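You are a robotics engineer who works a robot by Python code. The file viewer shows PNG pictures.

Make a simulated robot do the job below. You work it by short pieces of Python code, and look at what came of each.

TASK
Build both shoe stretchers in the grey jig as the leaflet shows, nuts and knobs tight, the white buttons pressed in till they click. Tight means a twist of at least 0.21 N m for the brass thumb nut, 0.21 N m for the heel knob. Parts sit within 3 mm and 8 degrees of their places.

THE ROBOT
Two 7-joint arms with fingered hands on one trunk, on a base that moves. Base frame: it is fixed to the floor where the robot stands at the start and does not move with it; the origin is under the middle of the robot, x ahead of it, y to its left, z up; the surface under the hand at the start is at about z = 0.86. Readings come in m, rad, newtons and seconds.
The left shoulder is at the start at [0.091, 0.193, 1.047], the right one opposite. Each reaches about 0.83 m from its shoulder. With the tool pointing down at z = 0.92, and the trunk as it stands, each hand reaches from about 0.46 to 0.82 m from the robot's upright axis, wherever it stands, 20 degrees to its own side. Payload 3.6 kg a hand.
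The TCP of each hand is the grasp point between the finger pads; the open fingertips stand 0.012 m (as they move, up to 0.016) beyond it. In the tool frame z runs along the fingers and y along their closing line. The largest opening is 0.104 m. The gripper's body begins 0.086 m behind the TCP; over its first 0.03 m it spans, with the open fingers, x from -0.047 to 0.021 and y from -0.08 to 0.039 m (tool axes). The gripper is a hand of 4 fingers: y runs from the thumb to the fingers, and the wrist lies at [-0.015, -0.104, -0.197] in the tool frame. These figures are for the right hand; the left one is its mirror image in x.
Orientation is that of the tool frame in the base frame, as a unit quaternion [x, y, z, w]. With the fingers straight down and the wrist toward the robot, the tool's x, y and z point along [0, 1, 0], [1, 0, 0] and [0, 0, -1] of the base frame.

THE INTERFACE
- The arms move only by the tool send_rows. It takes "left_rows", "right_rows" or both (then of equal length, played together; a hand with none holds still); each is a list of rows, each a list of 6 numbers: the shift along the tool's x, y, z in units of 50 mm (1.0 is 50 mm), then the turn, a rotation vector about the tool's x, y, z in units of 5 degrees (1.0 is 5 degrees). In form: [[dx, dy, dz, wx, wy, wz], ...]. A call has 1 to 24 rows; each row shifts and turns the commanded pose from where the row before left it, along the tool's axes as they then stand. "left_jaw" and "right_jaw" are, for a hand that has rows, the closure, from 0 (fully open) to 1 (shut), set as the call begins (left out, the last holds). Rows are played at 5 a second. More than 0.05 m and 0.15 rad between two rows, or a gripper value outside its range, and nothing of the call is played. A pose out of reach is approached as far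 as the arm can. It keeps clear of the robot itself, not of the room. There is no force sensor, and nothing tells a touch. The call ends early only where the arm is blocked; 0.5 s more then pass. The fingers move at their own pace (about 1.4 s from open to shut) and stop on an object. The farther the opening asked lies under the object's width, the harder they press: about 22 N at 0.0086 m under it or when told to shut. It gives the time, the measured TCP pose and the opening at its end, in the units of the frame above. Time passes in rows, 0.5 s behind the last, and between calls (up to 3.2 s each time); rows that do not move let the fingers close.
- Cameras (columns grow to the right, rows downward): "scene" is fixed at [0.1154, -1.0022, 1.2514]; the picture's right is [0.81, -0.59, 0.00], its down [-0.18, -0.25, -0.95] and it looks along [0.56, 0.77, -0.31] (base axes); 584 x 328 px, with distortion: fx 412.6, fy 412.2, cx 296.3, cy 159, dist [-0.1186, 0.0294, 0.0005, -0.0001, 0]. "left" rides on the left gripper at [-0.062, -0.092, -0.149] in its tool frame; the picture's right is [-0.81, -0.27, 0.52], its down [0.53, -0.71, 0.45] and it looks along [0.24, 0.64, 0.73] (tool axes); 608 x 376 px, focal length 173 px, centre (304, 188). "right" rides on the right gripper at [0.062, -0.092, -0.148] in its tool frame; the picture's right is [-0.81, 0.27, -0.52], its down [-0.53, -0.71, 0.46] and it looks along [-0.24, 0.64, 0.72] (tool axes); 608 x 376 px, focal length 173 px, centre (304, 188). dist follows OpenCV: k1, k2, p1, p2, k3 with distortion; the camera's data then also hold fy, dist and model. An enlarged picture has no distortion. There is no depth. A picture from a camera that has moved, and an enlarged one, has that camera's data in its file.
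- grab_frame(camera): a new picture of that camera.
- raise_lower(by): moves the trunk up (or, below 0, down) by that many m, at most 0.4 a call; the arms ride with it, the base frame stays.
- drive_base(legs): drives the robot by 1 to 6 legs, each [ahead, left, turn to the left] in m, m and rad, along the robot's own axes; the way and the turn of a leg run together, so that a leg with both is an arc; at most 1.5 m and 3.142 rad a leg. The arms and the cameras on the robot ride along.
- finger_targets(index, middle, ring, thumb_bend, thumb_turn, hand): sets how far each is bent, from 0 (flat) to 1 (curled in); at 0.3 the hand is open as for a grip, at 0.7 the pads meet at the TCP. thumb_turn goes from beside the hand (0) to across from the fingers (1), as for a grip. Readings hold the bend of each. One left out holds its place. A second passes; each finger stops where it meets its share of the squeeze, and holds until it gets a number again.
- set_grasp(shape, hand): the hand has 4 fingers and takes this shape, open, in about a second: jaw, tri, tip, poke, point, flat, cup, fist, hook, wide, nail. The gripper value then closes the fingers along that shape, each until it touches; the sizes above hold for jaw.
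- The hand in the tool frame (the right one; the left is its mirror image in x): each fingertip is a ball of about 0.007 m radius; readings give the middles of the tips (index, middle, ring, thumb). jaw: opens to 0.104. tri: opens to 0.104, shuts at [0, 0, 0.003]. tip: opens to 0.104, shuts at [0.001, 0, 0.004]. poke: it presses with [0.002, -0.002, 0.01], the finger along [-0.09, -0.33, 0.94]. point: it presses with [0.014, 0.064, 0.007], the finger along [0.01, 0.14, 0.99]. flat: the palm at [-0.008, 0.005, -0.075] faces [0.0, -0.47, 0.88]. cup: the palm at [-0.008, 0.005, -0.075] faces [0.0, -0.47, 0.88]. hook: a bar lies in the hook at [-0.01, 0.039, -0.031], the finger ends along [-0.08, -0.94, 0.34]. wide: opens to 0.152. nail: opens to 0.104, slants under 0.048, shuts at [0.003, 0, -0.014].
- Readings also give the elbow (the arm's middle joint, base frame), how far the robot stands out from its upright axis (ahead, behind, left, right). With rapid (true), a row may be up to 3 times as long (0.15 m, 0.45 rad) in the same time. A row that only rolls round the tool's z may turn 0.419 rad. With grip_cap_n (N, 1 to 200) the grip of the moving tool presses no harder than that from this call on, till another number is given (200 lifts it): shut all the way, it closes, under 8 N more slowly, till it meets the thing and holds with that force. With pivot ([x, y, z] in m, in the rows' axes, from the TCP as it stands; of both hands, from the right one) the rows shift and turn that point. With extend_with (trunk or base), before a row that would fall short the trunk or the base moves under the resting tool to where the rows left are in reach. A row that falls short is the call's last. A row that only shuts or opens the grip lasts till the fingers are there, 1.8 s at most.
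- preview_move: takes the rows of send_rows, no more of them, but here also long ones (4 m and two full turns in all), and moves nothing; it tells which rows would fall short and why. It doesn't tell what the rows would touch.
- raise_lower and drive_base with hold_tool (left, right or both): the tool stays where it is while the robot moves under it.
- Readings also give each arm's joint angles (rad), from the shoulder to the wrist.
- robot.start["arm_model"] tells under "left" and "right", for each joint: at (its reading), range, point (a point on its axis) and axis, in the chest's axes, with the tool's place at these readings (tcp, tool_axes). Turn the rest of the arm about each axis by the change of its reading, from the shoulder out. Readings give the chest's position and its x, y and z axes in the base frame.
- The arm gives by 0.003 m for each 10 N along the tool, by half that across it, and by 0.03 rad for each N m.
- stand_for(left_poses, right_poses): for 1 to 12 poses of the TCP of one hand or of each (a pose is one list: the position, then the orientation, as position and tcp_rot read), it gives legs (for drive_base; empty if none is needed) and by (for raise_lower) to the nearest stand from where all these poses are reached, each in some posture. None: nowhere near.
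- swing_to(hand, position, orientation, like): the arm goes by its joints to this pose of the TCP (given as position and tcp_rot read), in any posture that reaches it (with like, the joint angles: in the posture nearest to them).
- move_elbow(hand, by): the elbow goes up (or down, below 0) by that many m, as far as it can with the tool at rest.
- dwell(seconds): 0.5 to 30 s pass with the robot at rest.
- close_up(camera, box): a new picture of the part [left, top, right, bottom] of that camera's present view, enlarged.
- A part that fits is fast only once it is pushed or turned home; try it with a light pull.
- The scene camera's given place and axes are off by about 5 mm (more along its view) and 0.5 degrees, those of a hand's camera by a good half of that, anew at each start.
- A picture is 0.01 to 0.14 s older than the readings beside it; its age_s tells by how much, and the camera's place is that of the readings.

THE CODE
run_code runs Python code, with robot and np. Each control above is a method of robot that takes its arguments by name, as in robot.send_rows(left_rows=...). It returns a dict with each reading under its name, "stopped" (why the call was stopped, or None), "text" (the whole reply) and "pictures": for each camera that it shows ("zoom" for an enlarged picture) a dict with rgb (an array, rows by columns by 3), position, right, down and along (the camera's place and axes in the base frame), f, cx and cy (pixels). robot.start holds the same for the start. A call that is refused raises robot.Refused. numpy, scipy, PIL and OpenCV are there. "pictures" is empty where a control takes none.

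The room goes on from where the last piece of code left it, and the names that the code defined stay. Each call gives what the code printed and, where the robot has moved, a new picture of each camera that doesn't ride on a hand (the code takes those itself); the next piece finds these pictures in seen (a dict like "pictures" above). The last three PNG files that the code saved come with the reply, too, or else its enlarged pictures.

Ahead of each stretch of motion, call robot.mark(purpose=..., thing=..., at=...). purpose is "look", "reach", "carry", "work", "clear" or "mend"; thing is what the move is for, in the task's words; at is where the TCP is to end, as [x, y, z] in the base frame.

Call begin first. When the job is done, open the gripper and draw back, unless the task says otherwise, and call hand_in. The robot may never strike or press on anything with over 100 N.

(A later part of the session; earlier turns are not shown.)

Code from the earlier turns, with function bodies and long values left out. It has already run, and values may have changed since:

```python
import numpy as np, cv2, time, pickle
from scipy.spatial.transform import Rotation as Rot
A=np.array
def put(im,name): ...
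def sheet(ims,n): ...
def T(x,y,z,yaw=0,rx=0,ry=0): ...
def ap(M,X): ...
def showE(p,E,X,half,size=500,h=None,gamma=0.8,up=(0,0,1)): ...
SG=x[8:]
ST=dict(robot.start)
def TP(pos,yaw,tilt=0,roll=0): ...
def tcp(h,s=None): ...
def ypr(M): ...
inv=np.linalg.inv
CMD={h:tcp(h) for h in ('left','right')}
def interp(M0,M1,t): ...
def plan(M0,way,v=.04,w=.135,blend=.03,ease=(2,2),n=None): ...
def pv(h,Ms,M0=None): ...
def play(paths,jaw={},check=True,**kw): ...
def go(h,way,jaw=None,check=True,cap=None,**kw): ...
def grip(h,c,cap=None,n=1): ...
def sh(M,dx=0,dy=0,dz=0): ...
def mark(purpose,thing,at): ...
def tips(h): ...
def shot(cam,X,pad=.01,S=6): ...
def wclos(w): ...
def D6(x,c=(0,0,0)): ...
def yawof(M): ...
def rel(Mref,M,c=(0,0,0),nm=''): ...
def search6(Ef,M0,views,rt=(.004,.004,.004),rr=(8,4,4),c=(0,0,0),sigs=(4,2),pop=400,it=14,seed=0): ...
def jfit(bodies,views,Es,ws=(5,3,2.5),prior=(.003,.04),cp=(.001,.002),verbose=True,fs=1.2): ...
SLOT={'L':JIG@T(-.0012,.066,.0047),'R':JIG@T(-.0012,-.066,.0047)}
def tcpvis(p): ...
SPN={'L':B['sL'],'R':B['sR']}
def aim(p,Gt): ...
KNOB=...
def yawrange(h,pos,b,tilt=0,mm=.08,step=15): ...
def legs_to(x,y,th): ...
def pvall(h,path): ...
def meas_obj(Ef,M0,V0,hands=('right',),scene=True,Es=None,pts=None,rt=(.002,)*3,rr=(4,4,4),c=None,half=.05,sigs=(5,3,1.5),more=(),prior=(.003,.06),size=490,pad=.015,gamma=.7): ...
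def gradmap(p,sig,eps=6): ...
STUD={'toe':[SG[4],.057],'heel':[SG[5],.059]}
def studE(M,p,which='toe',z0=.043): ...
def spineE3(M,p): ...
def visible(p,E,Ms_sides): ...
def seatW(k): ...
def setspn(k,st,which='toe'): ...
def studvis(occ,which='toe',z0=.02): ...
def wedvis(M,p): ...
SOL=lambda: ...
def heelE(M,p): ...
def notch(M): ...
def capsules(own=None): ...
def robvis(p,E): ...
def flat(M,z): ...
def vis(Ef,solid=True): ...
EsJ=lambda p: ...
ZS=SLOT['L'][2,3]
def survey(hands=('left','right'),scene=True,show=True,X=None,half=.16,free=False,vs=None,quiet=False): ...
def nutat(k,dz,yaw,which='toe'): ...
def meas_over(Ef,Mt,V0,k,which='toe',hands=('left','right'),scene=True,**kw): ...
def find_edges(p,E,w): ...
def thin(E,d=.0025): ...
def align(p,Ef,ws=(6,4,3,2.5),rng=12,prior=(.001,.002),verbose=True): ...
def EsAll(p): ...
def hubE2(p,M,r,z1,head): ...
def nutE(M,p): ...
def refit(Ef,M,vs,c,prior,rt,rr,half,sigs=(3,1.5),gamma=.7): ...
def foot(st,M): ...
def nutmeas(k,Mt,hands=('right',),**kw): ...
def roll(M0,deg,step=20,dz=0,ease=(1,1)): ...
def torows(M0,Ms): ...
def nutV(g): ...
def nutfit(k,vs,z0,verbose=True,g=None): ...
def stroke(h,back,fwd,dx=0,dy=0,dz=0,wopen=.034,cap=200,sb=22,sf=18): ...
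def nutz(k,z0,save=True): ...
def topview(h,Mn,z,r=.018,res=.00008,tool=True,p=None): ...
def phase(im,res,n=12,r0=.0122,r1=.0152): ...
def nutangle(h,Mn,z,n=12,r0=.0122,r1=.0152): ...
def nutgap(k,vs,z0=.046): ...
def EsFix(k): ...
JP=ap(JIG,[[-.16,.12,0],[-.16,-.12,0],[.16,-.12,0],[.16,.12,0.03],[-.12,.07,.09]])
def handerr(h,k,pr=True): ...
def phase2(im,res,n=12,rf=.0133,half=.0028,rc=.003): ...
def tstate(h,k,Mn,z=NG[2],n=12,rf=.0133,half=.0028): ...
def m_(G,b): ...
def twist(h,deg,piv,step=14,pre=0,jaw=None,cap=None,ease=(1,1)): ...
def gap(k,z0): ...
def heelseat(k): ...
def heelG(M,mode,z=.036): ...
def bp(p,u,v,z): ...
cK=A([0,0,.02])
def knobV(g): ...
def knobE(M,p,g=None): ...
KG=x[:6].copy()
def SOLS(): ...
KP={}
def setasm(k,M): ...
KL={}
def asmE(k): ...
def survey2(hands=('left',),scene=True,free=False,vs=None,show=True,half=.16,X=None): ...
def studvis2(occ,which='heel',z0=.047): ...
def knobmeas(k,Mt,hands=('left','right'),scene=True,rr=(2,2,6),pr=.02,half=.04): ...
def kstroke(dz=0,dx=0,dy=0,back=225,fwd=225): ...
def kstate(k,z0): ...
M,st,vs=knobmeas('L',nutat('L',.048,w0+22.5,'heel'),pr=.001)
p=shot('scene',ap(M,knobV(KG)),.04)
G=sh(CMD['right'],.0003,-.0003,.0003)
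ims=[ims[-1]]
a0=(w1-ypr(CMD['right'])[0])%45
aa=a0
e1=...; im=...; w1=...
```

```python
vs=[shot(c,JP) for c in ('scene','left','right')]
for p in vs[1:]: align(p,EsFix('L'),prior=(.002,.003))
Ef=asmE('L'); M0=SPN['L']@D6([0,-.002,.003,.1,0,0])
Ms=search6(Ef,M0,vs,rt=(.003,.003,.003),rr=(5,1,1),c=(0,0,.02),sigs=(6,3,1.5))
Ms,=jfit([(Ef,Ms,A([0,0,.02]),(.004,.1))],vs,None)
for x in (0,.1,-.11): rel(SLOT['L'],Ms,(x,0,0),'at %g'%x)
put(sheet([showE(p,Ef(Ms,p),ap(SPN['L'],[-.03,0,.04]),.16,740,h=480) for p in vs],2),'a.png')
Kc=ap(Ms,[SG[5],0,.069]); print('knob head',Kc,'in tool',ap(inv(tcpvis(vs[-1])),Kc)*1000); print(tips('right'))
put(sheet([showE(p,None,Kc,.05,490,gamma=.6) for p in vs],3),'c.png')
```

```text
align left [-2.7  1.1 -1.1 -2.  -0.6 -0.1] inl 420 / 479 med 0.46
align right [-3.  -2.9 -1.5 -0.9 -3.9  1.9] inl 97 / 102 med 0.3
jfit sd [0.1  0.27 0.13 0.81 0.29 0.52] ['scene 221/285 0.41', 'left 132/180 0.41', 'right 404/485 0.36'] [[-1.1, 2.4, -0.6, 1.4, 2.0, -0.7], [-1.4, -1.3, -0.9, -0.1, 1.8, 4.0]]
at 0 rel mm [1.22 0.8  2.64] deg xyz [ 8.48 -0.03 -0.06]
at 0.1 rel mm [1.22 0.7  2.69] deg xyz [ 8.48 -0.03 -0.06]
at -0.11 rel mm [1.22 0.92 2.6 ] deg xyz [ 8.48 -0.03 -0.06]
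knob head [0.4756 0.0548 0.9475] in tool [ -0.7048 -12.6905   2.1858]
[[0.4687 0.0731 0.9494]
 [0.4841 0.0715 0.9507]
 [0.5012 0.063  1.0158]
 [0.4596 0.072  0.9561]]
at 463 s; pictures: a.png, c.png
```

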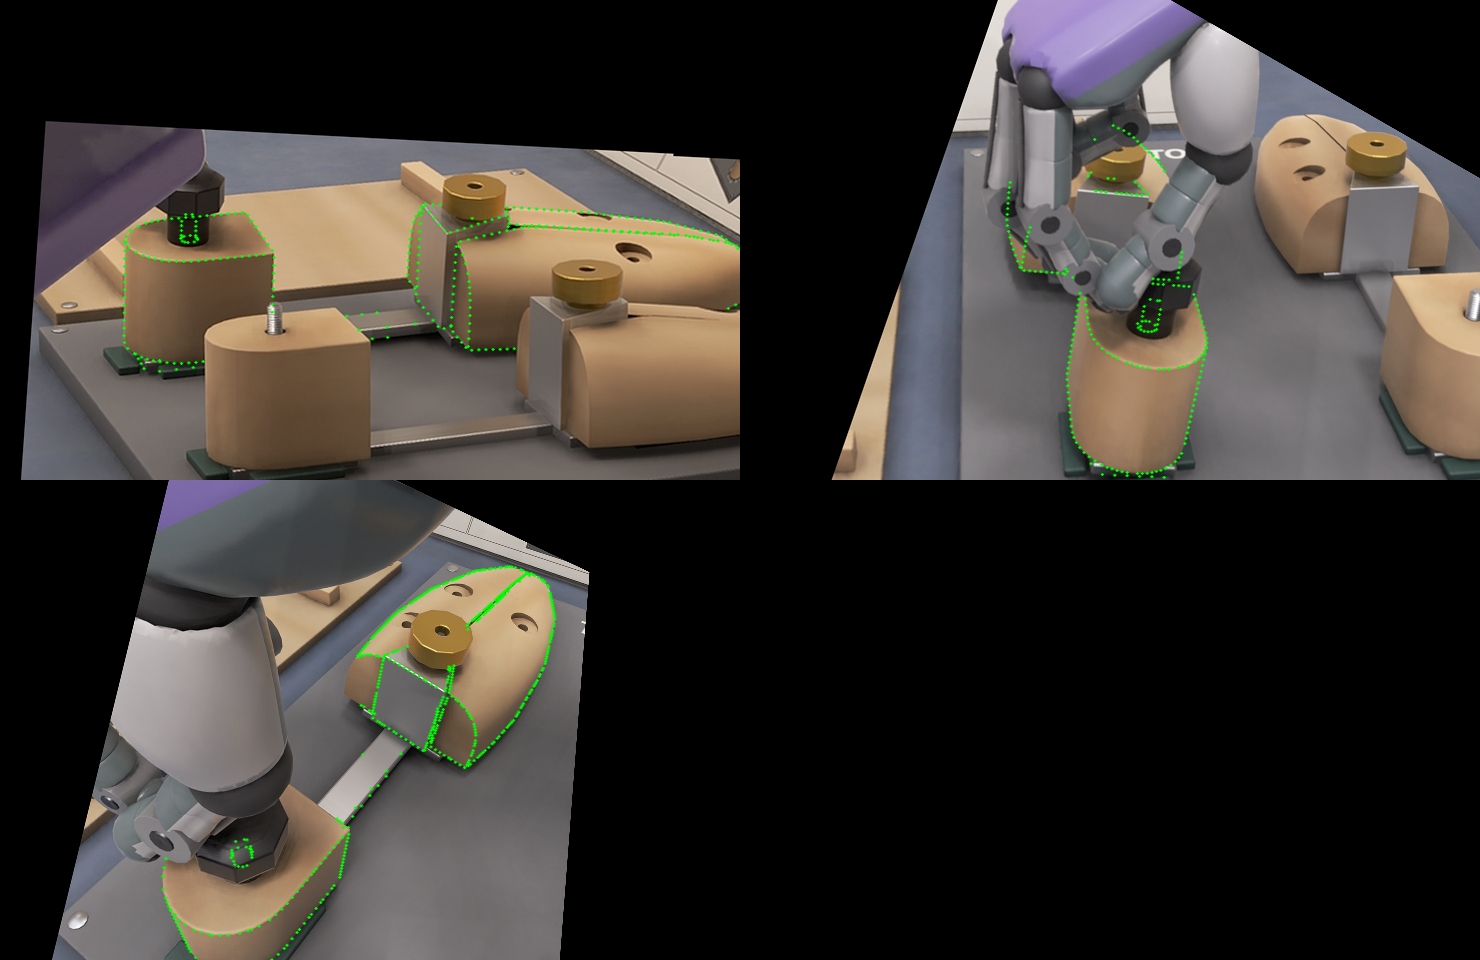

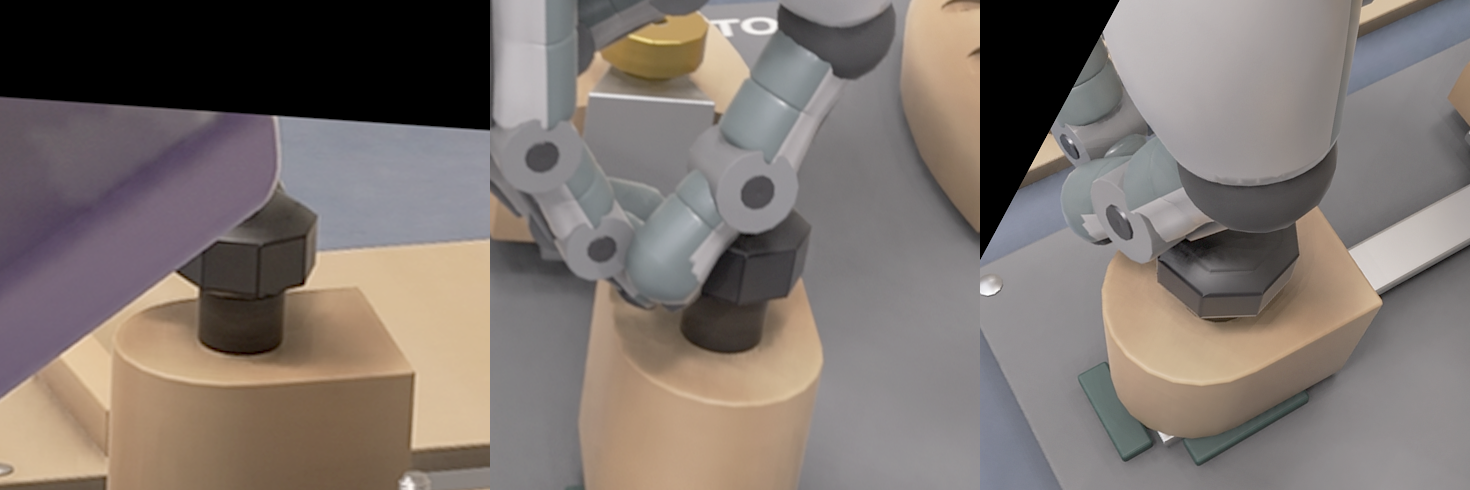

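```python
G0=CMD['right'].copy(); G1=sh(G0,dx=-.002,dy=.014,dz=.002); G2=sh(G0,dx=-.003,dy=.017,dz=.025)
mark('mend','shoe stretcher',G2)
play({'right':plan(G0,[G1],v=.0028,ease=(0,0))+plan(G1,[G2],v=.008,ease=(0,1))})
vs=survey2(hands=('left','right'),free=True)
M,st,vs=knobmeas('L',nutat('L',.0482,15+22.5,'heel'),pr=.001,rr=(.1,.1,20))
```

```text
t=465.7 right [0.4723 0.0816 0.9743] ypr [92.75  0.23 -0.01] err mm [-0.3  0.7  0.4] mrad [ 4.  0. -4.] w 0.0002 q [ 2.26  0.45 -1.79  1.63  1.53 -0.8   0.33]
align left [-2.3  1.9 -1.5 -4.8 -0.1 -0.7] inl 622 / 775 med 0.42
align right [-2.2 -1.   1.6 -2.1  1.9 -4.1] inl 501 / 583 med 0.32
jfit sd [0.03 0.04 0.03 0.63 0.22 0.27] ['scene 502/661 0.42', 'left 557/711 0.41', 'right 486/551 0.29'] [[-1.9, 0.8, -0.4, -2.1, 1.1, 0.1], [-0.9, -1.8, 1.0, -0.4, 1.2, -1.3]]
stretcher L rel mm [ 0.32 -0.46 -0.18] deg xyz [ 0.1   0.03 -0.  ]
stretcher R rel mm [ 0.07 -0.7   0.02] deg xyz [-0.06  0.08 -0.24]
align left [-2.1  0.5 -0.7 -1.8  0.4  0.4] inl 285 / 376 med 0.36
align right [-1.2 -1.9  0.9 -0.2  0.  -1.3] inl 364 / 416 med 0.36
jfit sd [0.04 0.03 0.04 0.9  0.88 5.67] ['scene 51/71 0.50', 'left 329/430 0.42', 'right 419/529 0.42'] [[-2.0, 0.5, -0.6, -1.5, 0.6, 0.3], [-1.3, -1.8, 0.7, -0.6, -0.8, -1.3]]
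stud rel mm [ 0. -0.  0.] deg xyz [-0.  0. -0.]
FOOT mm [-0.1   0.1  48.75] lean [0.15 0.19] yaw 38.2 head [-0.05  0.17 68.75]
tips z [44.5 50.8 49.6] head in tool [ -2.7 -17.2  28.3] tcp-cmd [-1.1 -0.2 -0.3]
at 466 s; pictures: scene, c.png, a.png
```

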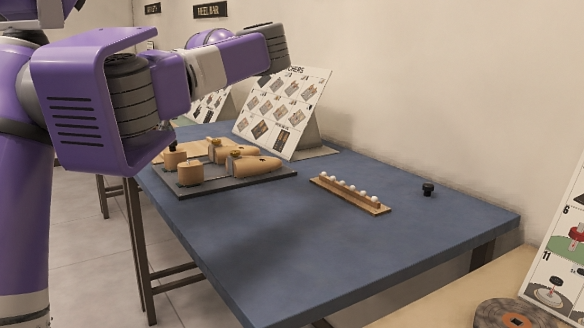

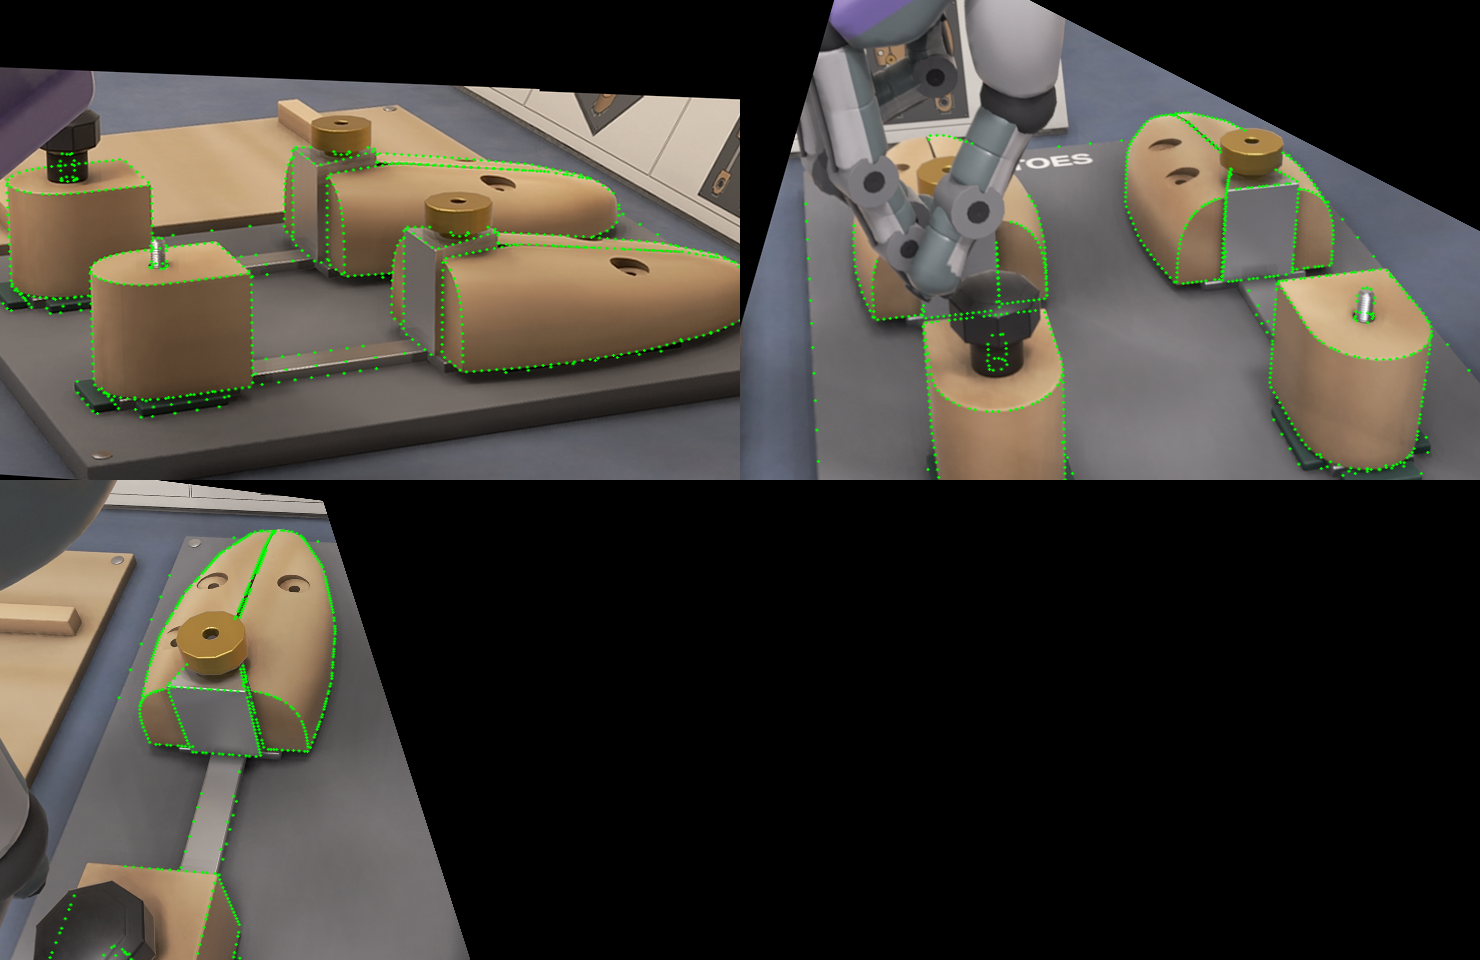

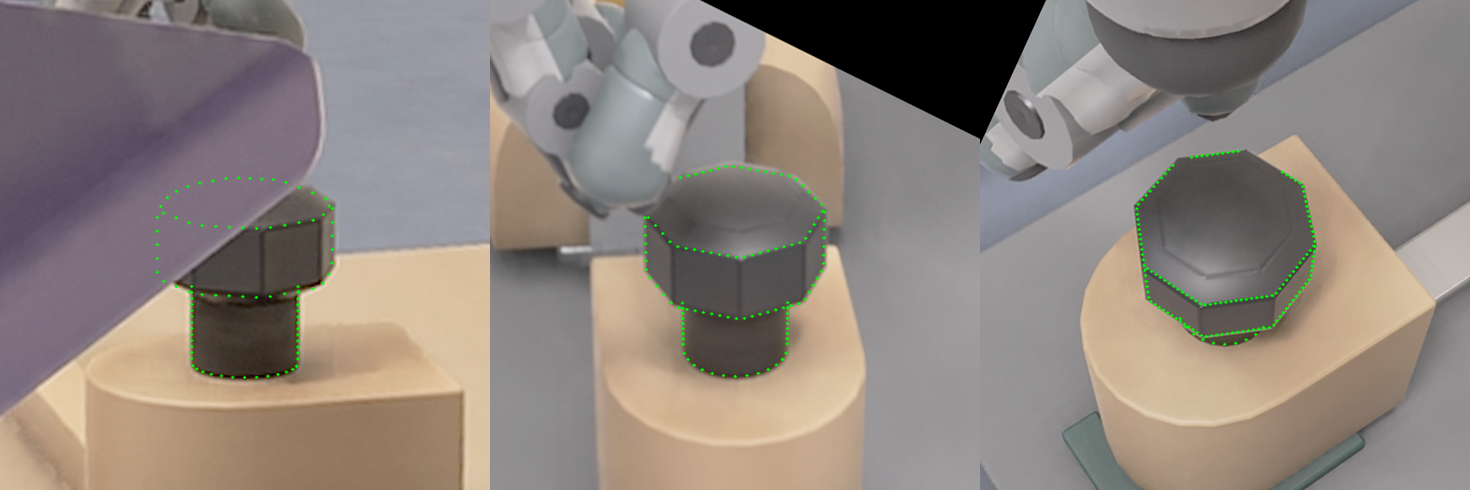

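```python
KL['L']=inv(SPN['L']@T(SG[5],0,0))@M; KP['L']=M.copy()
G=TP(ap(KNOB[1],[0,0,.0252]),-8.9); G=sh(G,0,-.001,.001); Gp=sh(G,dz=.021)
way=[sh(CMD['right'],dz=.02,dx=.02,dy=-.01),TP([.70,-.16,.99],35),sh(G,dz=.06),Gp]
P=plan(CMD['right'],way,blend=[.015,.12,.025],v=.045); print(len(P),pv('right',P))
mark('reach','heel knob',G)
play({'right':P},{'right':wclos(.046)},grip_cap_n=10)
Mk,vs=meas_obj(vis(knobE,False),sh(KNOB[1],dz=.0004),knobV(KG),hands=('right',),c=cK,half=.035,rt=(.003,.003,.001),rr=(.1,.1,5),prior=(A([.003,.003,.0005]),A([.001,.001,.1])),gamma=.5)
Hf=T(*Mk[:3,3],np.radians(-8.9)); print(Mk[:3,3],yawof(Mk),KNOB[1][:3,3],yawof(KNOB[1])); print((ap(inv(Hf)@tcpvis(vs[-1]),ST['right_fingertips'])*1000).round(1))
p=shot('scene',ap(KP['L'],knobV(KG)),.04); put(showE(p,None,KP['L'][:3,3],.035,800,gamma=.6),'b.png')
```

```text
19 every row is in reach
t=469.9 right [ 0.9183 -0.4427  0.9078] ypr [-9.24 -0.15 -0.17] err mm [-2.5  1.8  0.9] mrad [-3.  3. -6.] w 0.0454 q [ 2.19  1.17 -2.02  0.91  1.38 -0.82  0.78]
jfit sd [0.42 0.19 0.18 0.93 0.96 5.43] ['scene 71/93 0.53', 'right 114/143 0.33'] [[-0.4, -0.2, -0.4, -1.1, -0.2, 0.0]]
[ 0.9202 -0.444   0.8608] -121.16125115450397 [ 0.9208 -0.4435  0.8597] -121.35521809963976
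[[ 29.    7.3  42.8]
 [ 28.8 -10.7  42.3]
 [ -7.4 -26.3 101.7]
 [-32.6  -1.9  43.2]]
at 470 s; pictures: scene, a.png, b.png
```

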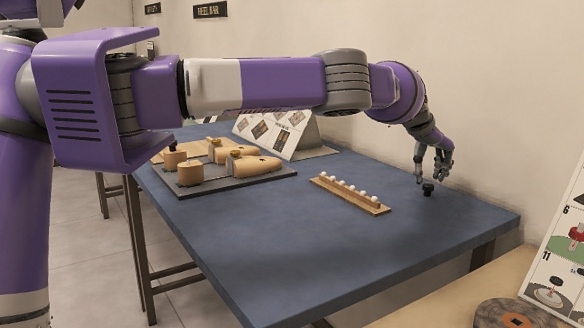

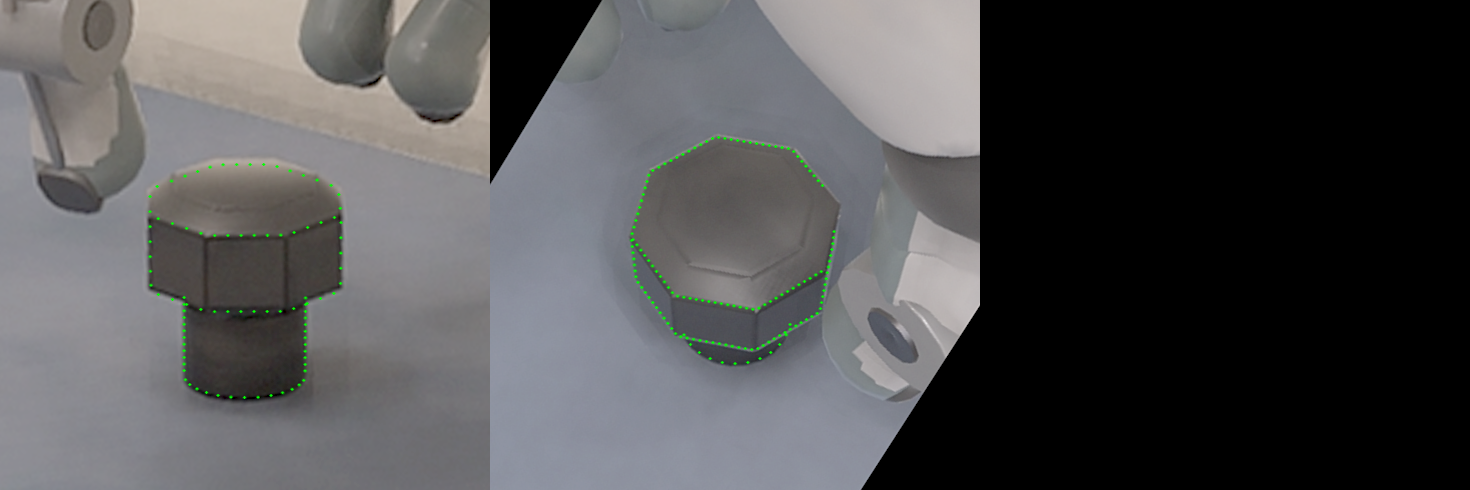

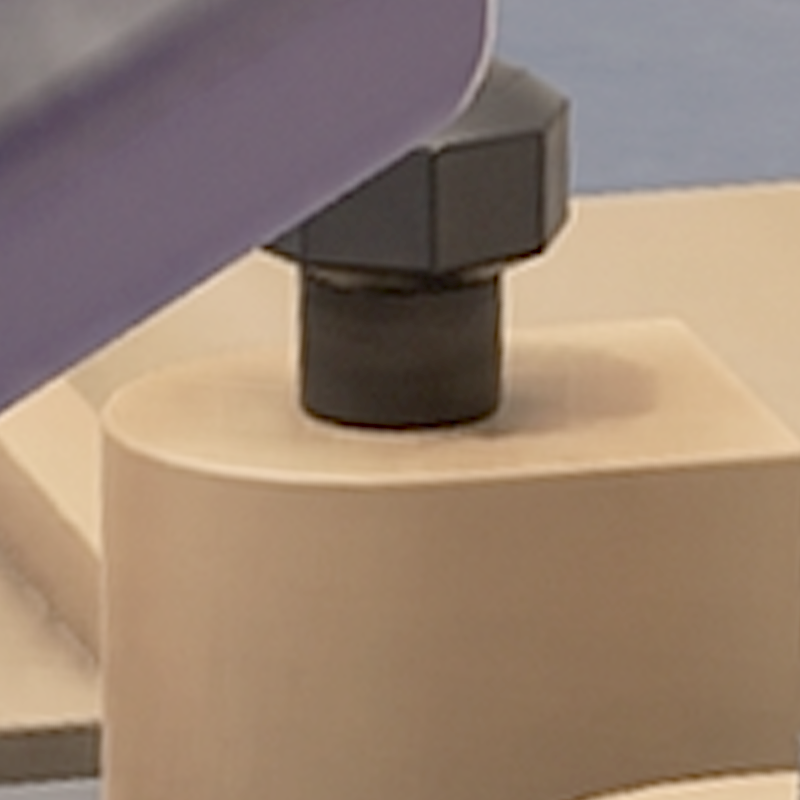

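```python
c=ap(inv(Hf),tcpvis(vs[-1])[:3,3]); d=Hf[:3,:3]@A([-c[0]+.0005,-c[1],0]); dz=.0245-c[2]; print(d,dz)
G=sh(CMD['right'],d[0],d[1],dz)
mark('reach','heel knob',G)
go('right',[sh(G,dz=.01),G],v=.008,blend=.004,ease=(0,1))
grip('right',1.0,cap=10)
Mk,vs=meas_obj(vis(knobE,False),Mk,knobV(KG),hands=('right',),c=cK,half=.035,rr=(2,2,5),prior=(.003,A([.03,.03,.1])),gamma=.5)
print(Mk[:3,3],yawof(Mk),np.degrees(Mk[:2,2])); print((ap(inv(T(*Mk[:3,3],np.radians(-8.9)))@tcpvis(vs[-1]),ST['right_fingertips'])*1000).round(1))
HK=inv(tcpvis(vs[-1]))@Mk; print(HK.round(4))
for y0 in (180,190,205):
    G=TP([0,0,0],y0); G[:3,3]=nutat('R',.0645,0,'heel')[:3,3]-G[:3,:3]@HK[:3,3]
    way=[sh(CMD['right'],dz=.07),TP([.66,-.25,.995],80),sh(G,dz=.028),G]
    P=plan(CMD['right'],way,blend=[.04,.1,.014],ease=(2,3),v=.045,w=.14)
    for a in (225,240,250): print(y0,len(P),a,pv('right',P[2::3]+[G]+roll(sh(G,dz=-.014),a,28))[:150])
```

```text
[0.002 0.001 0.   ] -0.02172559317458641
t=471.0 right [ 0.9205 -0.4435  0.8854] ypr [-9.24 -0.17  0.15] err mm [-2.3 -0.   0.2] mrad [ 3.  3. -6.] w 0.0454 q [ 2.12  1.14 -2.01  0.87  1.4  -0.77  0.79]
t=472.9 right [ 0.9205 -0.4437  0.8856] ypr [-9.24 -0.16 -0.01] err mm [-2.3 -0.2  0.4] mrad [ 0.  3. -6.] w 0.0226 q [ 2.12  1.14 -2.02  0.87  1.39 -0.77  0.79]
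jfit sd [0.46 0.22 0.18 2.82 4.01 7.27] ['scene 51/76 0.45', 'right 87/111 0.41'] [[0.1, -0.8, -0.9, -0.7, 0.3, -0.2]]
[ 0.9204 -0.4436  0.8602] -120.72971976025033 [1.3465 0.6894]
[[ 18.    8.3  19.8]
 [ 18.3  -8.7  19.8]
 [ -6.  -24.6  85.2]
 [-19.4  -0.3  21.1]]
[[-0.9292 -0.3694  0.0121  0.0002]
 [-0.3692  0.9292  0.0167 -0.0009]
 [-0.0174  0.011  -0.9998  0.0241]
 [ 0.      0.      0.      1.    ]]
180 28 225 every row is in reach
180 28 240 every row is in reach
180 28 250 every row is in reach
190 29 225 every row is in reach
190 29 240 every row is in reach
190 29 250 every row is in reach
205 31 225 every row is in reach
205 31 240 every row is in reach
205 31 250 every row is in reach
at 473 s; pictures: scene, a.png
```

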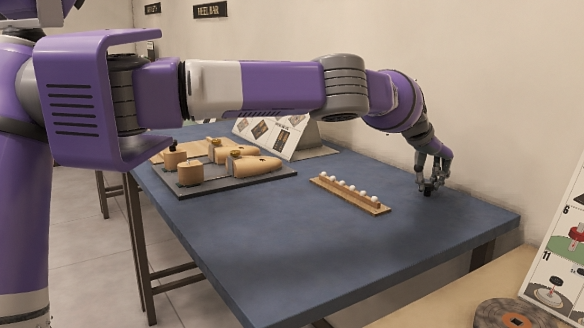

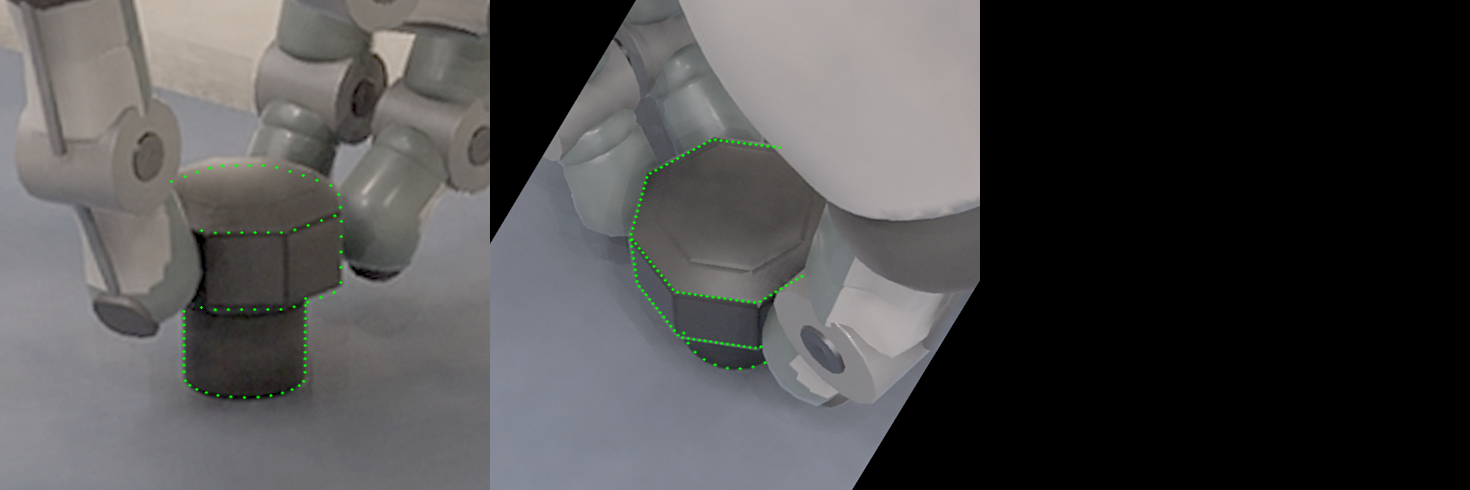

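```python
y0=190
G=TP([0,0,0],y0); G[:3,3]=nutat('R',.0645,0,'heel')[:3,3]-G[:3,:3]@HK[:3,3]; Mt=G@HK; G=sh(G,.001,-.0003,0)
way=[sh(CMD['right'],dz=.07),TP([.66,-.25,.995],80),sh(G,dz=.028),G]
P=plan(CMD['right'],way,blend=[.04,.1,.014],ease=(2,3),v=.045,w=.145); print(len(P))
mark('carry','heel knob',G)
play({'right':P})
M,st,vs=knobmeas('R',Mt); st=flat(SPN['R'],ZS)@T(STUD['heel'][0],0,0); print((inv(st)@M)[:3,3])
```

```text
28
t=479.4 right [ 0.4653 -0.0703  0.9671] ypr [-170.18    0.16   -0.01] err mm [-2.3 -2.2  1.7] mrad [-0.  3. -3.] w 0.0221 q [ 2.19  0.52 -1.74  1.45  2.33 -1.56 -1.73]
align left [-1.9  0.7 -0.4 -1.8  1.1  0.1] inl 638 / 775 med 0.38
align right [ 0.9 -1.4  1.5 -2.9 -0.8  3. ] inl 415 / 495 med 0.4
jfit sd [0.03 0.04 0.04 2.43 2.1  6.9 ] ['scene 51/89 0.60', 'left 602/829 0.48', 'right 428/569 0.51'] [[-2.0, 0.8, -0.3, -1.9, 1.2, 0.2], [1.1, -1.4, 1.3, -2.4, -0.2, 3.2]]
stud rel mm [-0.55  0.33 -0.06] deg xyz [ 0. -0. -0.]
FOOT mm [ 0.12 -2.66 64.68] lean [-0.81  0.48] yaw 74.9 head [-0.16 -2.49 84.68]
tips z [20.8 21.  21.2] head in tool [ 0.8 -0.3  4.8] tcp-cmd [-1.3 -1.1  0.9]
[-0.0003 -0.0023  0.0648]
at 479 s; pictures: scene, a.png
```

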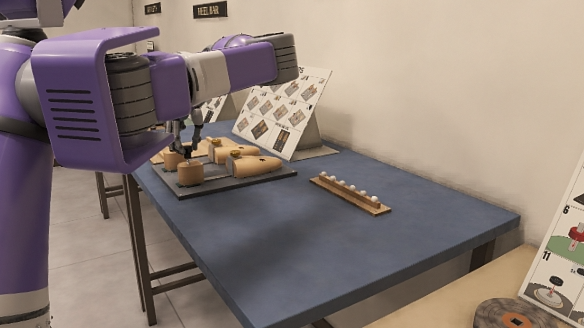

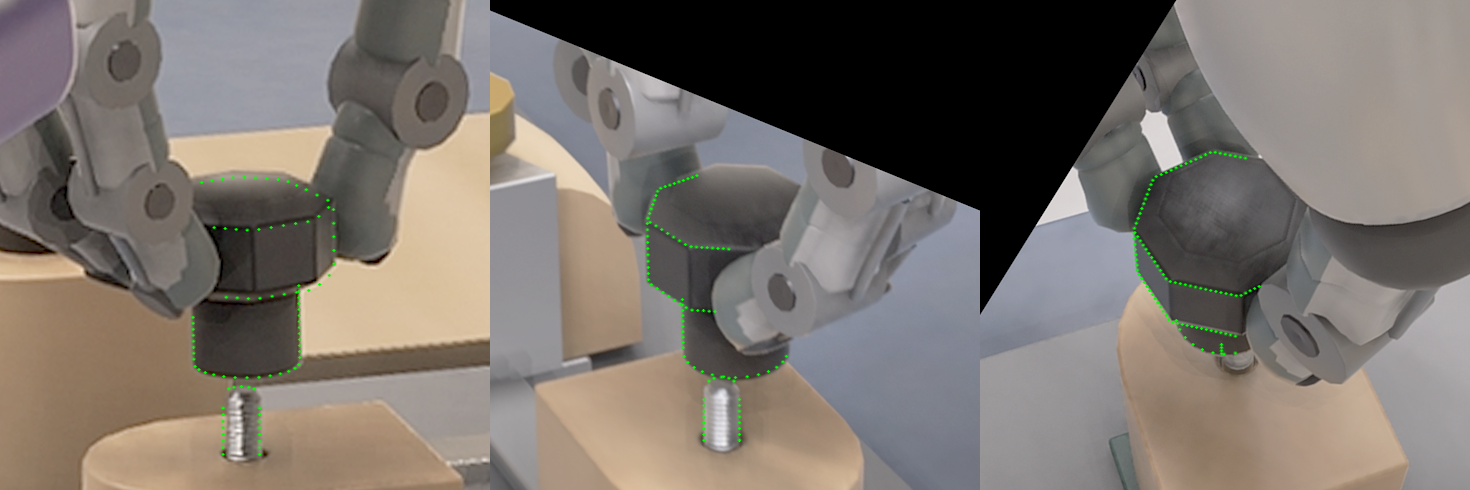

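```python
off=st[:3,:3]@A([.0001,.0024,0])
G0=sh(CMD['right'],off[0],off[1],-.002); G1=sh(G0,dz=-.0078)
mark('carry','heel knob',G1)
Mb=M.copy(); Cb=CMD['right'].copy()
play({'right':[G0,sh(G0,dz=-.002),sh(G0,dz=-.005),G1]})
M,st,vs=knobmeas('R',CMD['right']@inv(Cb)@Mb)
```

```text
t=480.5 right [ 0.4672 -0.0659  0.9568] ypr [-170.18    0.16   -0.01] err mm [-0.7 -0.2  1.2] mrad [-0.  3. -3.] w 0.0221 q [ 2.17  0.51 -1.74  1.44  2.31 -1.55 -1.74]
align left [-1.9  0.7 -0.5 -1.9  0.9  0.2] inl 601 / 733 med 0.35
align right [ 1.9 -0.8  0.6 -1.8 -1.9  0.2] inl 400 / 490 med 0.4
jfit sd [0.03 0.04 0.04 2.38 2.02 7.13] ['scene 43/69 0.47', 'left 544/747 0.46', 'right 417/575 0.54'] [[-1.9, 0.7, -0.4, -2.0, 1.1, 0.2], [2.1, -0.9, 0.3, -0.9, -1.2, 0.6]]
stud rel mm [ 0. -0. -0.] deg xyz [-0.  0. -0.]
FOOT mm [ 0.05  0.67 54.31] lean [-1.66  0.45] yaw 73.6 head [-0.53  0.82 74.3 ]
tips z [21.  21.2 20.9] head in tool [ 0.8 -0.1  4.8] tcp-cmd [-1.  -0.6  0.3]
at 481 s; pictures: scene, a.png
```

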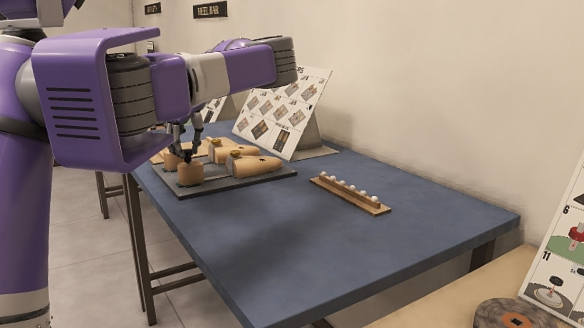

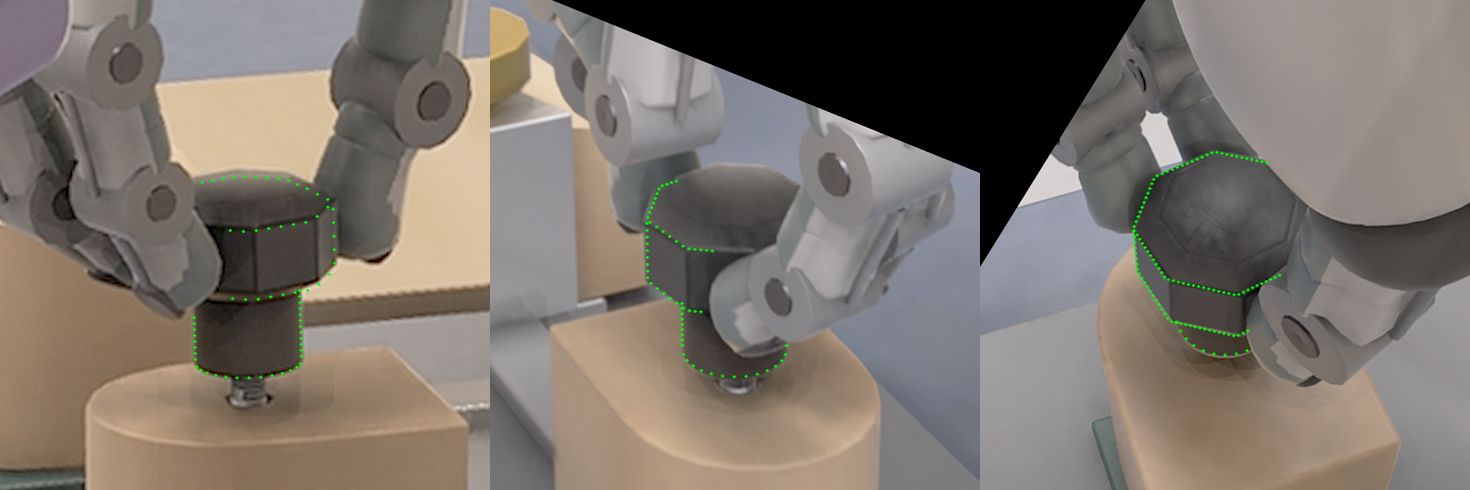

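```python
G1=sh(CMD['right'],.0003,-.0004,-.0036)
mark('work','heel knob',G1)
play({'right':[interp(CMD['right'],G1,.6),G1,G1]+roll(G1,230,step=15)})
M,st,vs=knobmeas('R',nutat('R',.0519,yawof(M)-230,'heel'))
print(ST["right joints allow a turn about the tool's z of"],tcpvis(vs[-1])[:3,3],CMD['right'][:3,3],st[:3,3])
```

```text
t=485.0 right [ 0.4676 -0.0685  0.9531] ypr [-40.46   0.3    0.37] err mm [-0.6 -2.4  1.1] mrad [ 2. -8. -8.] w 0.0227 q [ 2.42  0.21 -2.    1.81  1.68 -1.78  2.89]
align left [-2.   0.7  0.3 -2.3  2.   1. ] inl 601 / 735 med 0.47
align right [-0.6  1.2  0.8 -1.8  1.   3.2] inl 604 / 724 med 0.41
jfit sd [0.03 0.04 0.05 2.16 2.43 7.08] ['scene 46/73 0.74', 'left 554/769 0.53', 'right 614/793 0.48'] [[-1.8, 0.8, 0.7, -2.7, 2.7, 1.0], [-0.9, 1.2, 0.6, -1.8, -0.2, 3.3]]
stud rel mm [ 0. -0. -0.] deg xyz [-0.  0. -0.]
FOOT mm [-0.66  0.55 52.05] lean [ 0.91 -0.31] yaw -152.9 head [-0.34  0.44 72.05]
tips z [20.4 20.3 22.2] head in tool [0.1 0.  4.2] tcp-cmd [-1.  -1.4  1.1]
[0.698, -2.269] [ 0.4672 -0.0674  0.9531] [ 0.4682 -0.0661  0.952 ] [ 0.4674 -0.0679  0.8768]
at 485 s; pictures: scene, a.png
```

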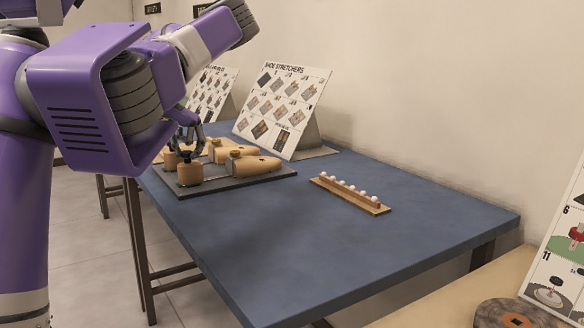

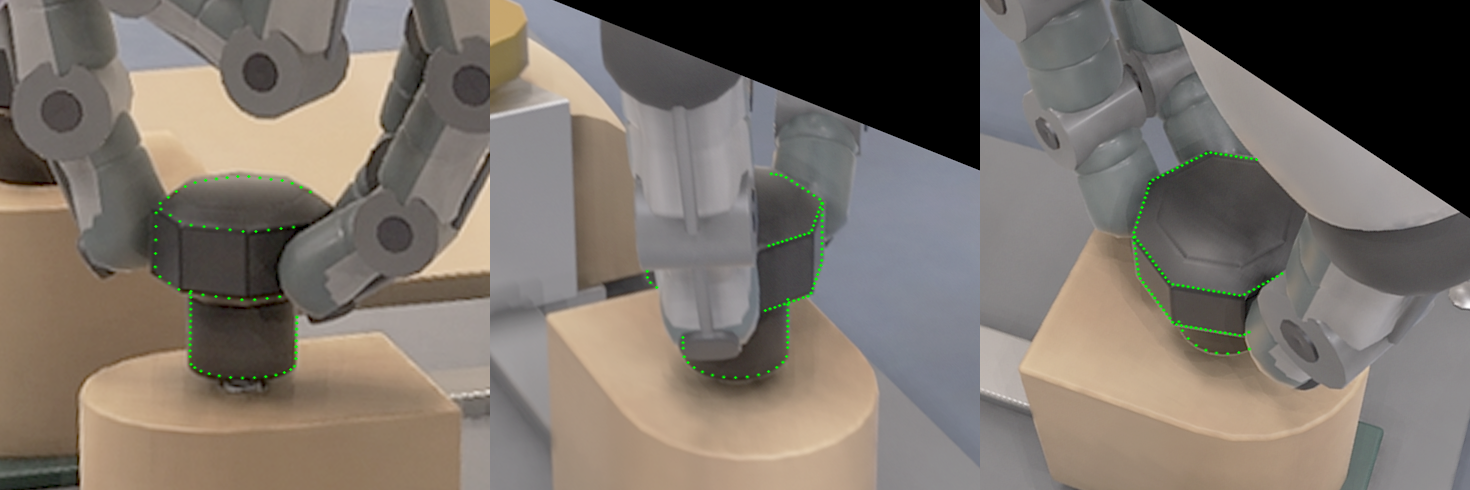

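```python
for a in (135,180,225):
    for s in (22,12): print(a,s,robot.preview_move(right_rows=torows(CMD['right'],roll(CMD['right'],-a,s)))['text'][:300])
print(ST['right_elbow'])
```

```text
135 22 every row is in reach
right fingertips at the last pose, as now bent (base frame): [[0.457, -0.05, 0.948], [0.475, -0.049, 0.948], [0.492, -0.069, 1.017], [0.469, -0.088, 0.95]]
135 12 every row is in reach
right fingertips at the last pose, as now bent (base frame): [[0.457, -0.05, 0.948], [0.475, -0.049, 0.948], [0.492, -0.069, 1.017], [0.469, -0.088, 0.95]]
180 22 every row is in reach
right fingertips at the last pose, as now bent (base frame): [[0.448, -0.062, 0.948], [0.46, -0.049, 0.948], [0.486, -0.05, 1.017], [0.483, -0.08, 0.95]]
180 12 every row is in reach
right fingertips at the last pose, as now bent (base frame): [[0.448, -0.062, 0.948], [0.46, -0.049, 0.948], [0.486, -0.05, 1.017], [0.483, -0.08, 0.95]]
225 22 every row is in reach
right fingertips at the last pose, as now bent (base frame): [[0.451, -0.077, 0.948], [0.449, -0.059, 0.948], [0.469, -0.041, 1.017], [0.488, -0.065, 0.95]]
225 12 every row is in reach
right fingertips at the last pose, as now bent (base frame): [[0.451, -0.077, 0.948], [0.449, -0.059, 0.948], [0.469, -0.041, 1.017], [0.488, -0.065, 0.95]]
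[0.5048, -0.2457, 1.2597]
at 485 s; pictures: scene
```

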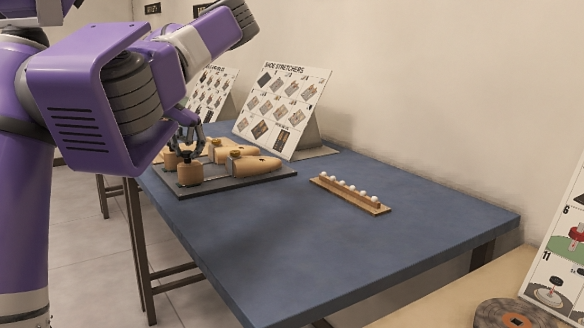

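```python
mark('work','heel knob',CMD['right'])
def kstroke(dz=0,dx=0,dy=0,back=225,fwd=225):
    stroke('right',back,0,dx=dx,dy=dy,dz=dz,wopen=.039,sb=20)
    e=tcp('right')[:3,3]-CMD['right'][:3,3]
    if np.abs(e).max()>.004: return False
    G=CMD['right']; play({'right':[G,G]+roll(G,fwd,step=18)},{'right':1.0},grip_cap_n=10)
    t=A(ST['right_fingertips'])[[0,1,3]]; print('   ',(t*1000).round(1).tolist())
    return abs(t[2,0])<.003 and ST['right_width']>.018
for i,dz in enumerate((.0003,-.0003,-.0006,-.0006,-.0006)):
    if not kstroke(dz=dz,dx=-.0002 if i==0 else 0,dy=-.0004 if i==0 else 0): print('odd',i); break
M,st,vs=knobmeas('R',nutat('R',.0490,yawof(M),'heel'))
```

```text
t=489.4 right [ 0.4672 -0.0675  0.953 ] ypr [-175.22    0.08   -0.08] err mm [-0.8 -1.   0.7] mrad [ 1.  1. -4.] w 0.039 q [ 2.15  0.54 -1.72  1.48  2.3  -1.51 -1.66]
t=494.0 right [ 0.4676 -0.0666  0.9529] ypr [-40.2   -0.1    0.05] err mm [-0.4 -0.1  0.6] mrad [ 2.  1. -4.] w 0.0209 q [ 2.47  0.2  -2.04  1.82  1.71 -1.74  2.88]
    [[9.6, 17.9, 4.4], [-8.5, 18.4, 3.4], [-1.4, -20.0, 3.3]]
t=498.5 right [ 0.468  -0.0673  0.953 ] ypr [-175.22    0.56   -0.1 ] err mm [ 0.  -0.8  1. ] mrad [ 1. 10. -4.] w 0.0376 q [ 2.13  0.55 -1.69  1.47  2.28 -1.52 -1.65]
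t=502.7 right [ 0.4685 -0.0674  0.9525] ypr [-40.35   0.14   0.31] err mm [ 0.5 -0.9  0.5] mrad [ 3. -5. -6.] w 0.0218 q [ 2.43  0.21 -2.01  1.82  1.68 -1.78  2.89]
    [[9.7, 17.2, 4.0], [-9.4, 18.0, 4.5], [1.0, -20.2, 3.4]]
t=507.4 right [ 0.4681 -0.0677  0.9526] ypr [-175.22    0.4    -0.1 ] err mm [ 0.1 -1.2  1.2] mrad [ 1.  7. -4.] w 0.0381 q [ 2.12  0.55 -1.68  1.48  2.27 -1.52 -1.65]
t=511.5 right [ 0.4681 -0.0672  0.9506] ypr [-40.56  -0.1    0.05] err mm [ 0.1 -0.7 -0.8] mrad [  2.   1. -10.] w 0.0218 q [ 2.44  0.2  -2.02  1.81  1.7  -1.76  2.88]
    [[8.8, 17.5, 3.8], [-8.8, 18.8, 2.6], [-0.3, -18.9, 2.9]]
t=515.9 right [ 0.4676 -0.0669  0.9506] ypr [-175.06    0.08   -0.08] err mm [-0.4 -0.4 -0.2] mrad [ 1.  1. -1.] w 0.0398 q [ 2.12  0.55 -1.68  1.47  2.27 -1.52 -1.65]
t=520.8 right [ 0.4658 -0.0674  0.9511] ypr [-40.2   -0.05  -0.1 ] err mm [-2.2 -0.9  0.3] mrad [-1.  2. -4.] w 0.0244 q [ 2.4   0.21 -2.    1.81  1.66 -1.79  2.89]
    [[9.5, 19.5, 3.0], [-8.6, 18.1, 2.7], [0.0, -19.2, 2.4]]
t=525.2 right [ 0.4661 -0.0672  0.951 ] ypr [-175.22    0.4    -0.1 ] err mm [-1.9 -0.7  0.8] mrad [ 1.  7. -4.] w 0.0384 q [ 2.15  0.54 -1.72  1.47  2.3  -1.51 -1.66]
t=529.6 right [ 0.4674 -0.0667  0.9505] ypr [-40.46   0.14   0.31] err mm [-0.6 -0.2  0.3] mrad [ 3. -5. -8.] w 0.0242 q [ 2.44  0.2  -2.03  1.82  1.69 -1.76  2.9 ]
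    [[7.7, 16.8, 3.9], [-9.0, 17.0, 3.3], [-0.3, -20.9, 2.6]]
align left [-1.9  0.7  0.1 -3.2  2.   1.4] inl 588 / 727 med 0.45
align right [-0.9  1.2  0.7 -3.4  0.4  1.1] inl 599 / 715 med 0.44
jfit sd [0.03 0.04 0.04 2.32 2.14 6.55] ['scene 51/75 0.68', 'left 539/759 0.57', 'right 594/767 0.52'] [[-1.8, 0.9, 0.2, -3.8, 2.4, 1.4], [-1.3, 1.1, 0.5, -3.4, -1.0, 1.4]]
stud rel mm [ 0. -0. -0.] deg xyz [-0.  0. -0.]
FOOT mm [-0.89  0.54 49.24] lean [ 0.63 -0.66] yaw -136.2 head [-0.67  0.31 69.24]
tips z [20.4 20.9 20.9] head in tool [-0.1 -0.2  3.9] tcp-cmd [-0.9 -1.  -0.2]
at 530 s; pictures: scene, a.png
```

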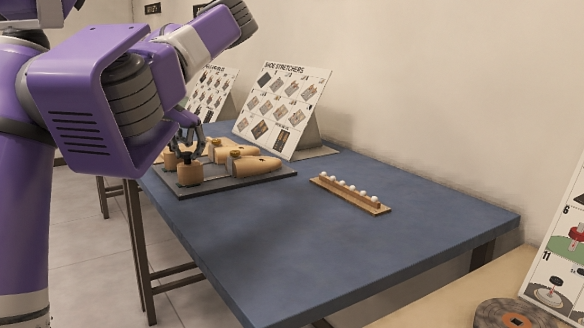

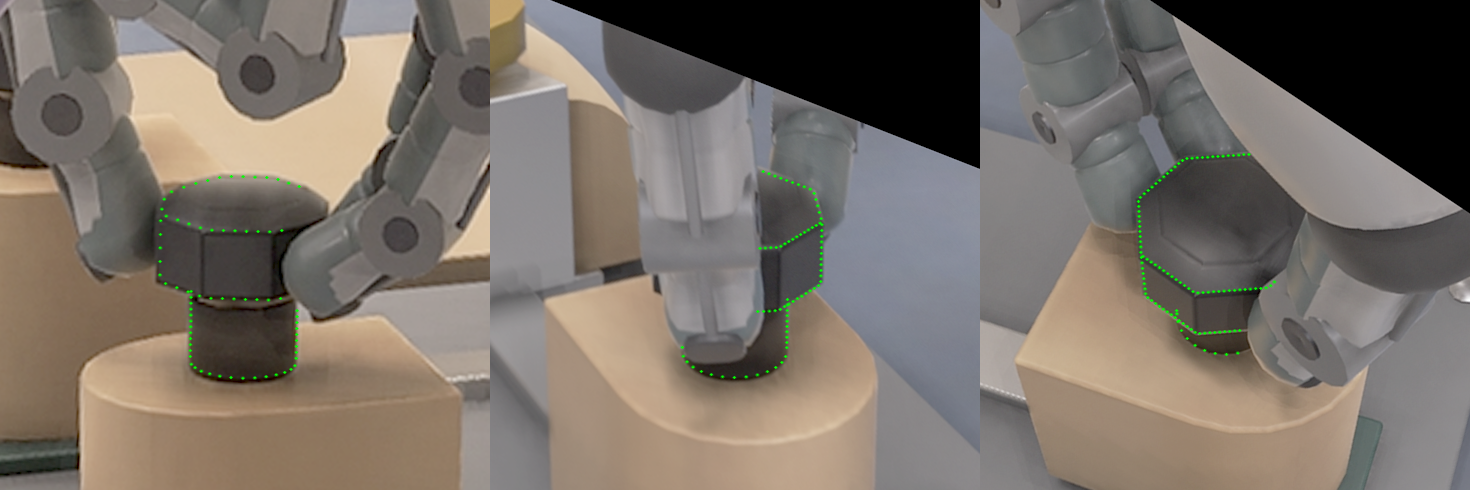

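```python
mark('work','heel knob',CMD['right'])
stroke('right',241,0,dx=-.0002,dz=-.0004,wopen=.039,sb=20)
im,w0,e0=kstate('R',.0487); ims=[im]; a0=(w0-ypr(CMD['right'])[0])%45
G=CMD['right']; play({'right':[G,G,G]+roll(G,80,step=16)},{'right':1.0},grip_cap_n=200)
for i in range(6):
    im,w1,e1=kstate('R',.0487); ims.append(im); a=(w1-ypr(CMD['right'])[0])%45
    rz=Rot.from_matrix(tcp('right')[:3,:3]@CMD['right'][:3,:3].T).as_rotvec()[2]*1000
    if abs((a-a0+22.5)%45-22.5)>(7 if i==0 else 3.5) or abs(ST['right_fingertips'][3][0])>.0025 or (rz+e1[5])/2>6 or i==5: break
    a0=a; play({'right':roll(CMD['right'],22,step=11,ease=(0,0))})
put(sheet(ims,4),'a.png')
```

```text
t=534.4 right [ 0.467  -0.0665  0.9507] ypr [-159.06    0.32   -0.06] err mm [-0.8 -0.   0.9] mrad [-1.  6. -1.] w 0.0402 q [ 2.12  0.45 -1.69  1.39  2.25 -1.68 -1.87]
  yaw -159.0 in hand 0.7 (s 6.7) world 21.7 centre [-0.1 -0.1] err [-0.8 -0.5 -0.5  4.1  4.1  2.8] tips [[8.4, 25.5, 3.9], [-8.4, 26.2, 4.2], [-0.4, -28.6, 2.9]]
t=537.3 right [ 0.467  -0.0665  0.9505] ypr [120.96  -0.     0.  ] err mm [-0.8 -0.   0.7] mrad [ 0.  0. -1.] w 0.0206 q [ 2.3   0.86 -1.9   1.96  1.93 -0.77 -0.48]
  yaw 121.0 in hand 44.8 (s 3.2) world 30.8 centre [-0.7 -1.6] err [-0.5 -1.  -0.3 -0.7 -3.  -1.9] tips [[9.2, 17.7, 4.5], [-10.2, 17.4, 3.7], [0.6, -20.4, 2.8]]
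t=538.1 right [ 0.467  -0.0668  0.9499] ypr [99.06 -0.02 -0.23] err mm [-0.8 -0.3  0.1] mrad [ 0. -4.  1.] w 0.0216 q [ 2.41  0.86 -2.04  2.12  1.48 -0.65  0.27]
  yaw 99.0 in hand 1.0 (s 3.3) world 10.0 centre [-1.  -0.7] err [-0.7 -1.1 -1.6  4.9 -7.5  5.5] tips [[9.4, 17.0, 3.0], [-10.2, 17.4, 3.7], [-0.6, -20.1, 3.3]]
t=539.0 right [ 0.4668 -0.0669  0.95  ] ypr [76.67  0.14 -0.21] err mm [-1.  -0.4  0.2] mrad [ 2. -4. -6.] w 0.0217 q [ 2.42  0.84 -2.02  2.25  1.08 -0.84  1.  ]
  yaw 77.0 in hand 1.9 (s 3.6) world 33.9 centre [-1. -1.] err [-1.3 -1.  -0.8 -2.9 -4.5 -1.3] tips [[9.4, 17.0, 3.0], [-8.7, 17.3, 4.7], [-1.0, -20.0, 3.3]]
t=539.9 right [ 0.4669 -0.0669  0.9501] ypr [54.98  0.33  0.1 ] err mm [-0.9 -0.4  0.3] mrad [ 6. -2. -0.] w 0.0212 q [ 2.38  0.75 -1.98  2.31  0.94 -1.14  1.5 ]
  yaw 55.0 in hand 6.8 (s 3.9) world 16.8 centre [-1.9  0.1] err [-1.9 -0.7 -1.2  3.1 -4.5 -0. ] tips [[9.3, 17.0, 3.9], [-9.2, 18.0, 3.7], [-1.0, -20.0, 3.3]]
at 540 s; pictures: scene, a.png
```

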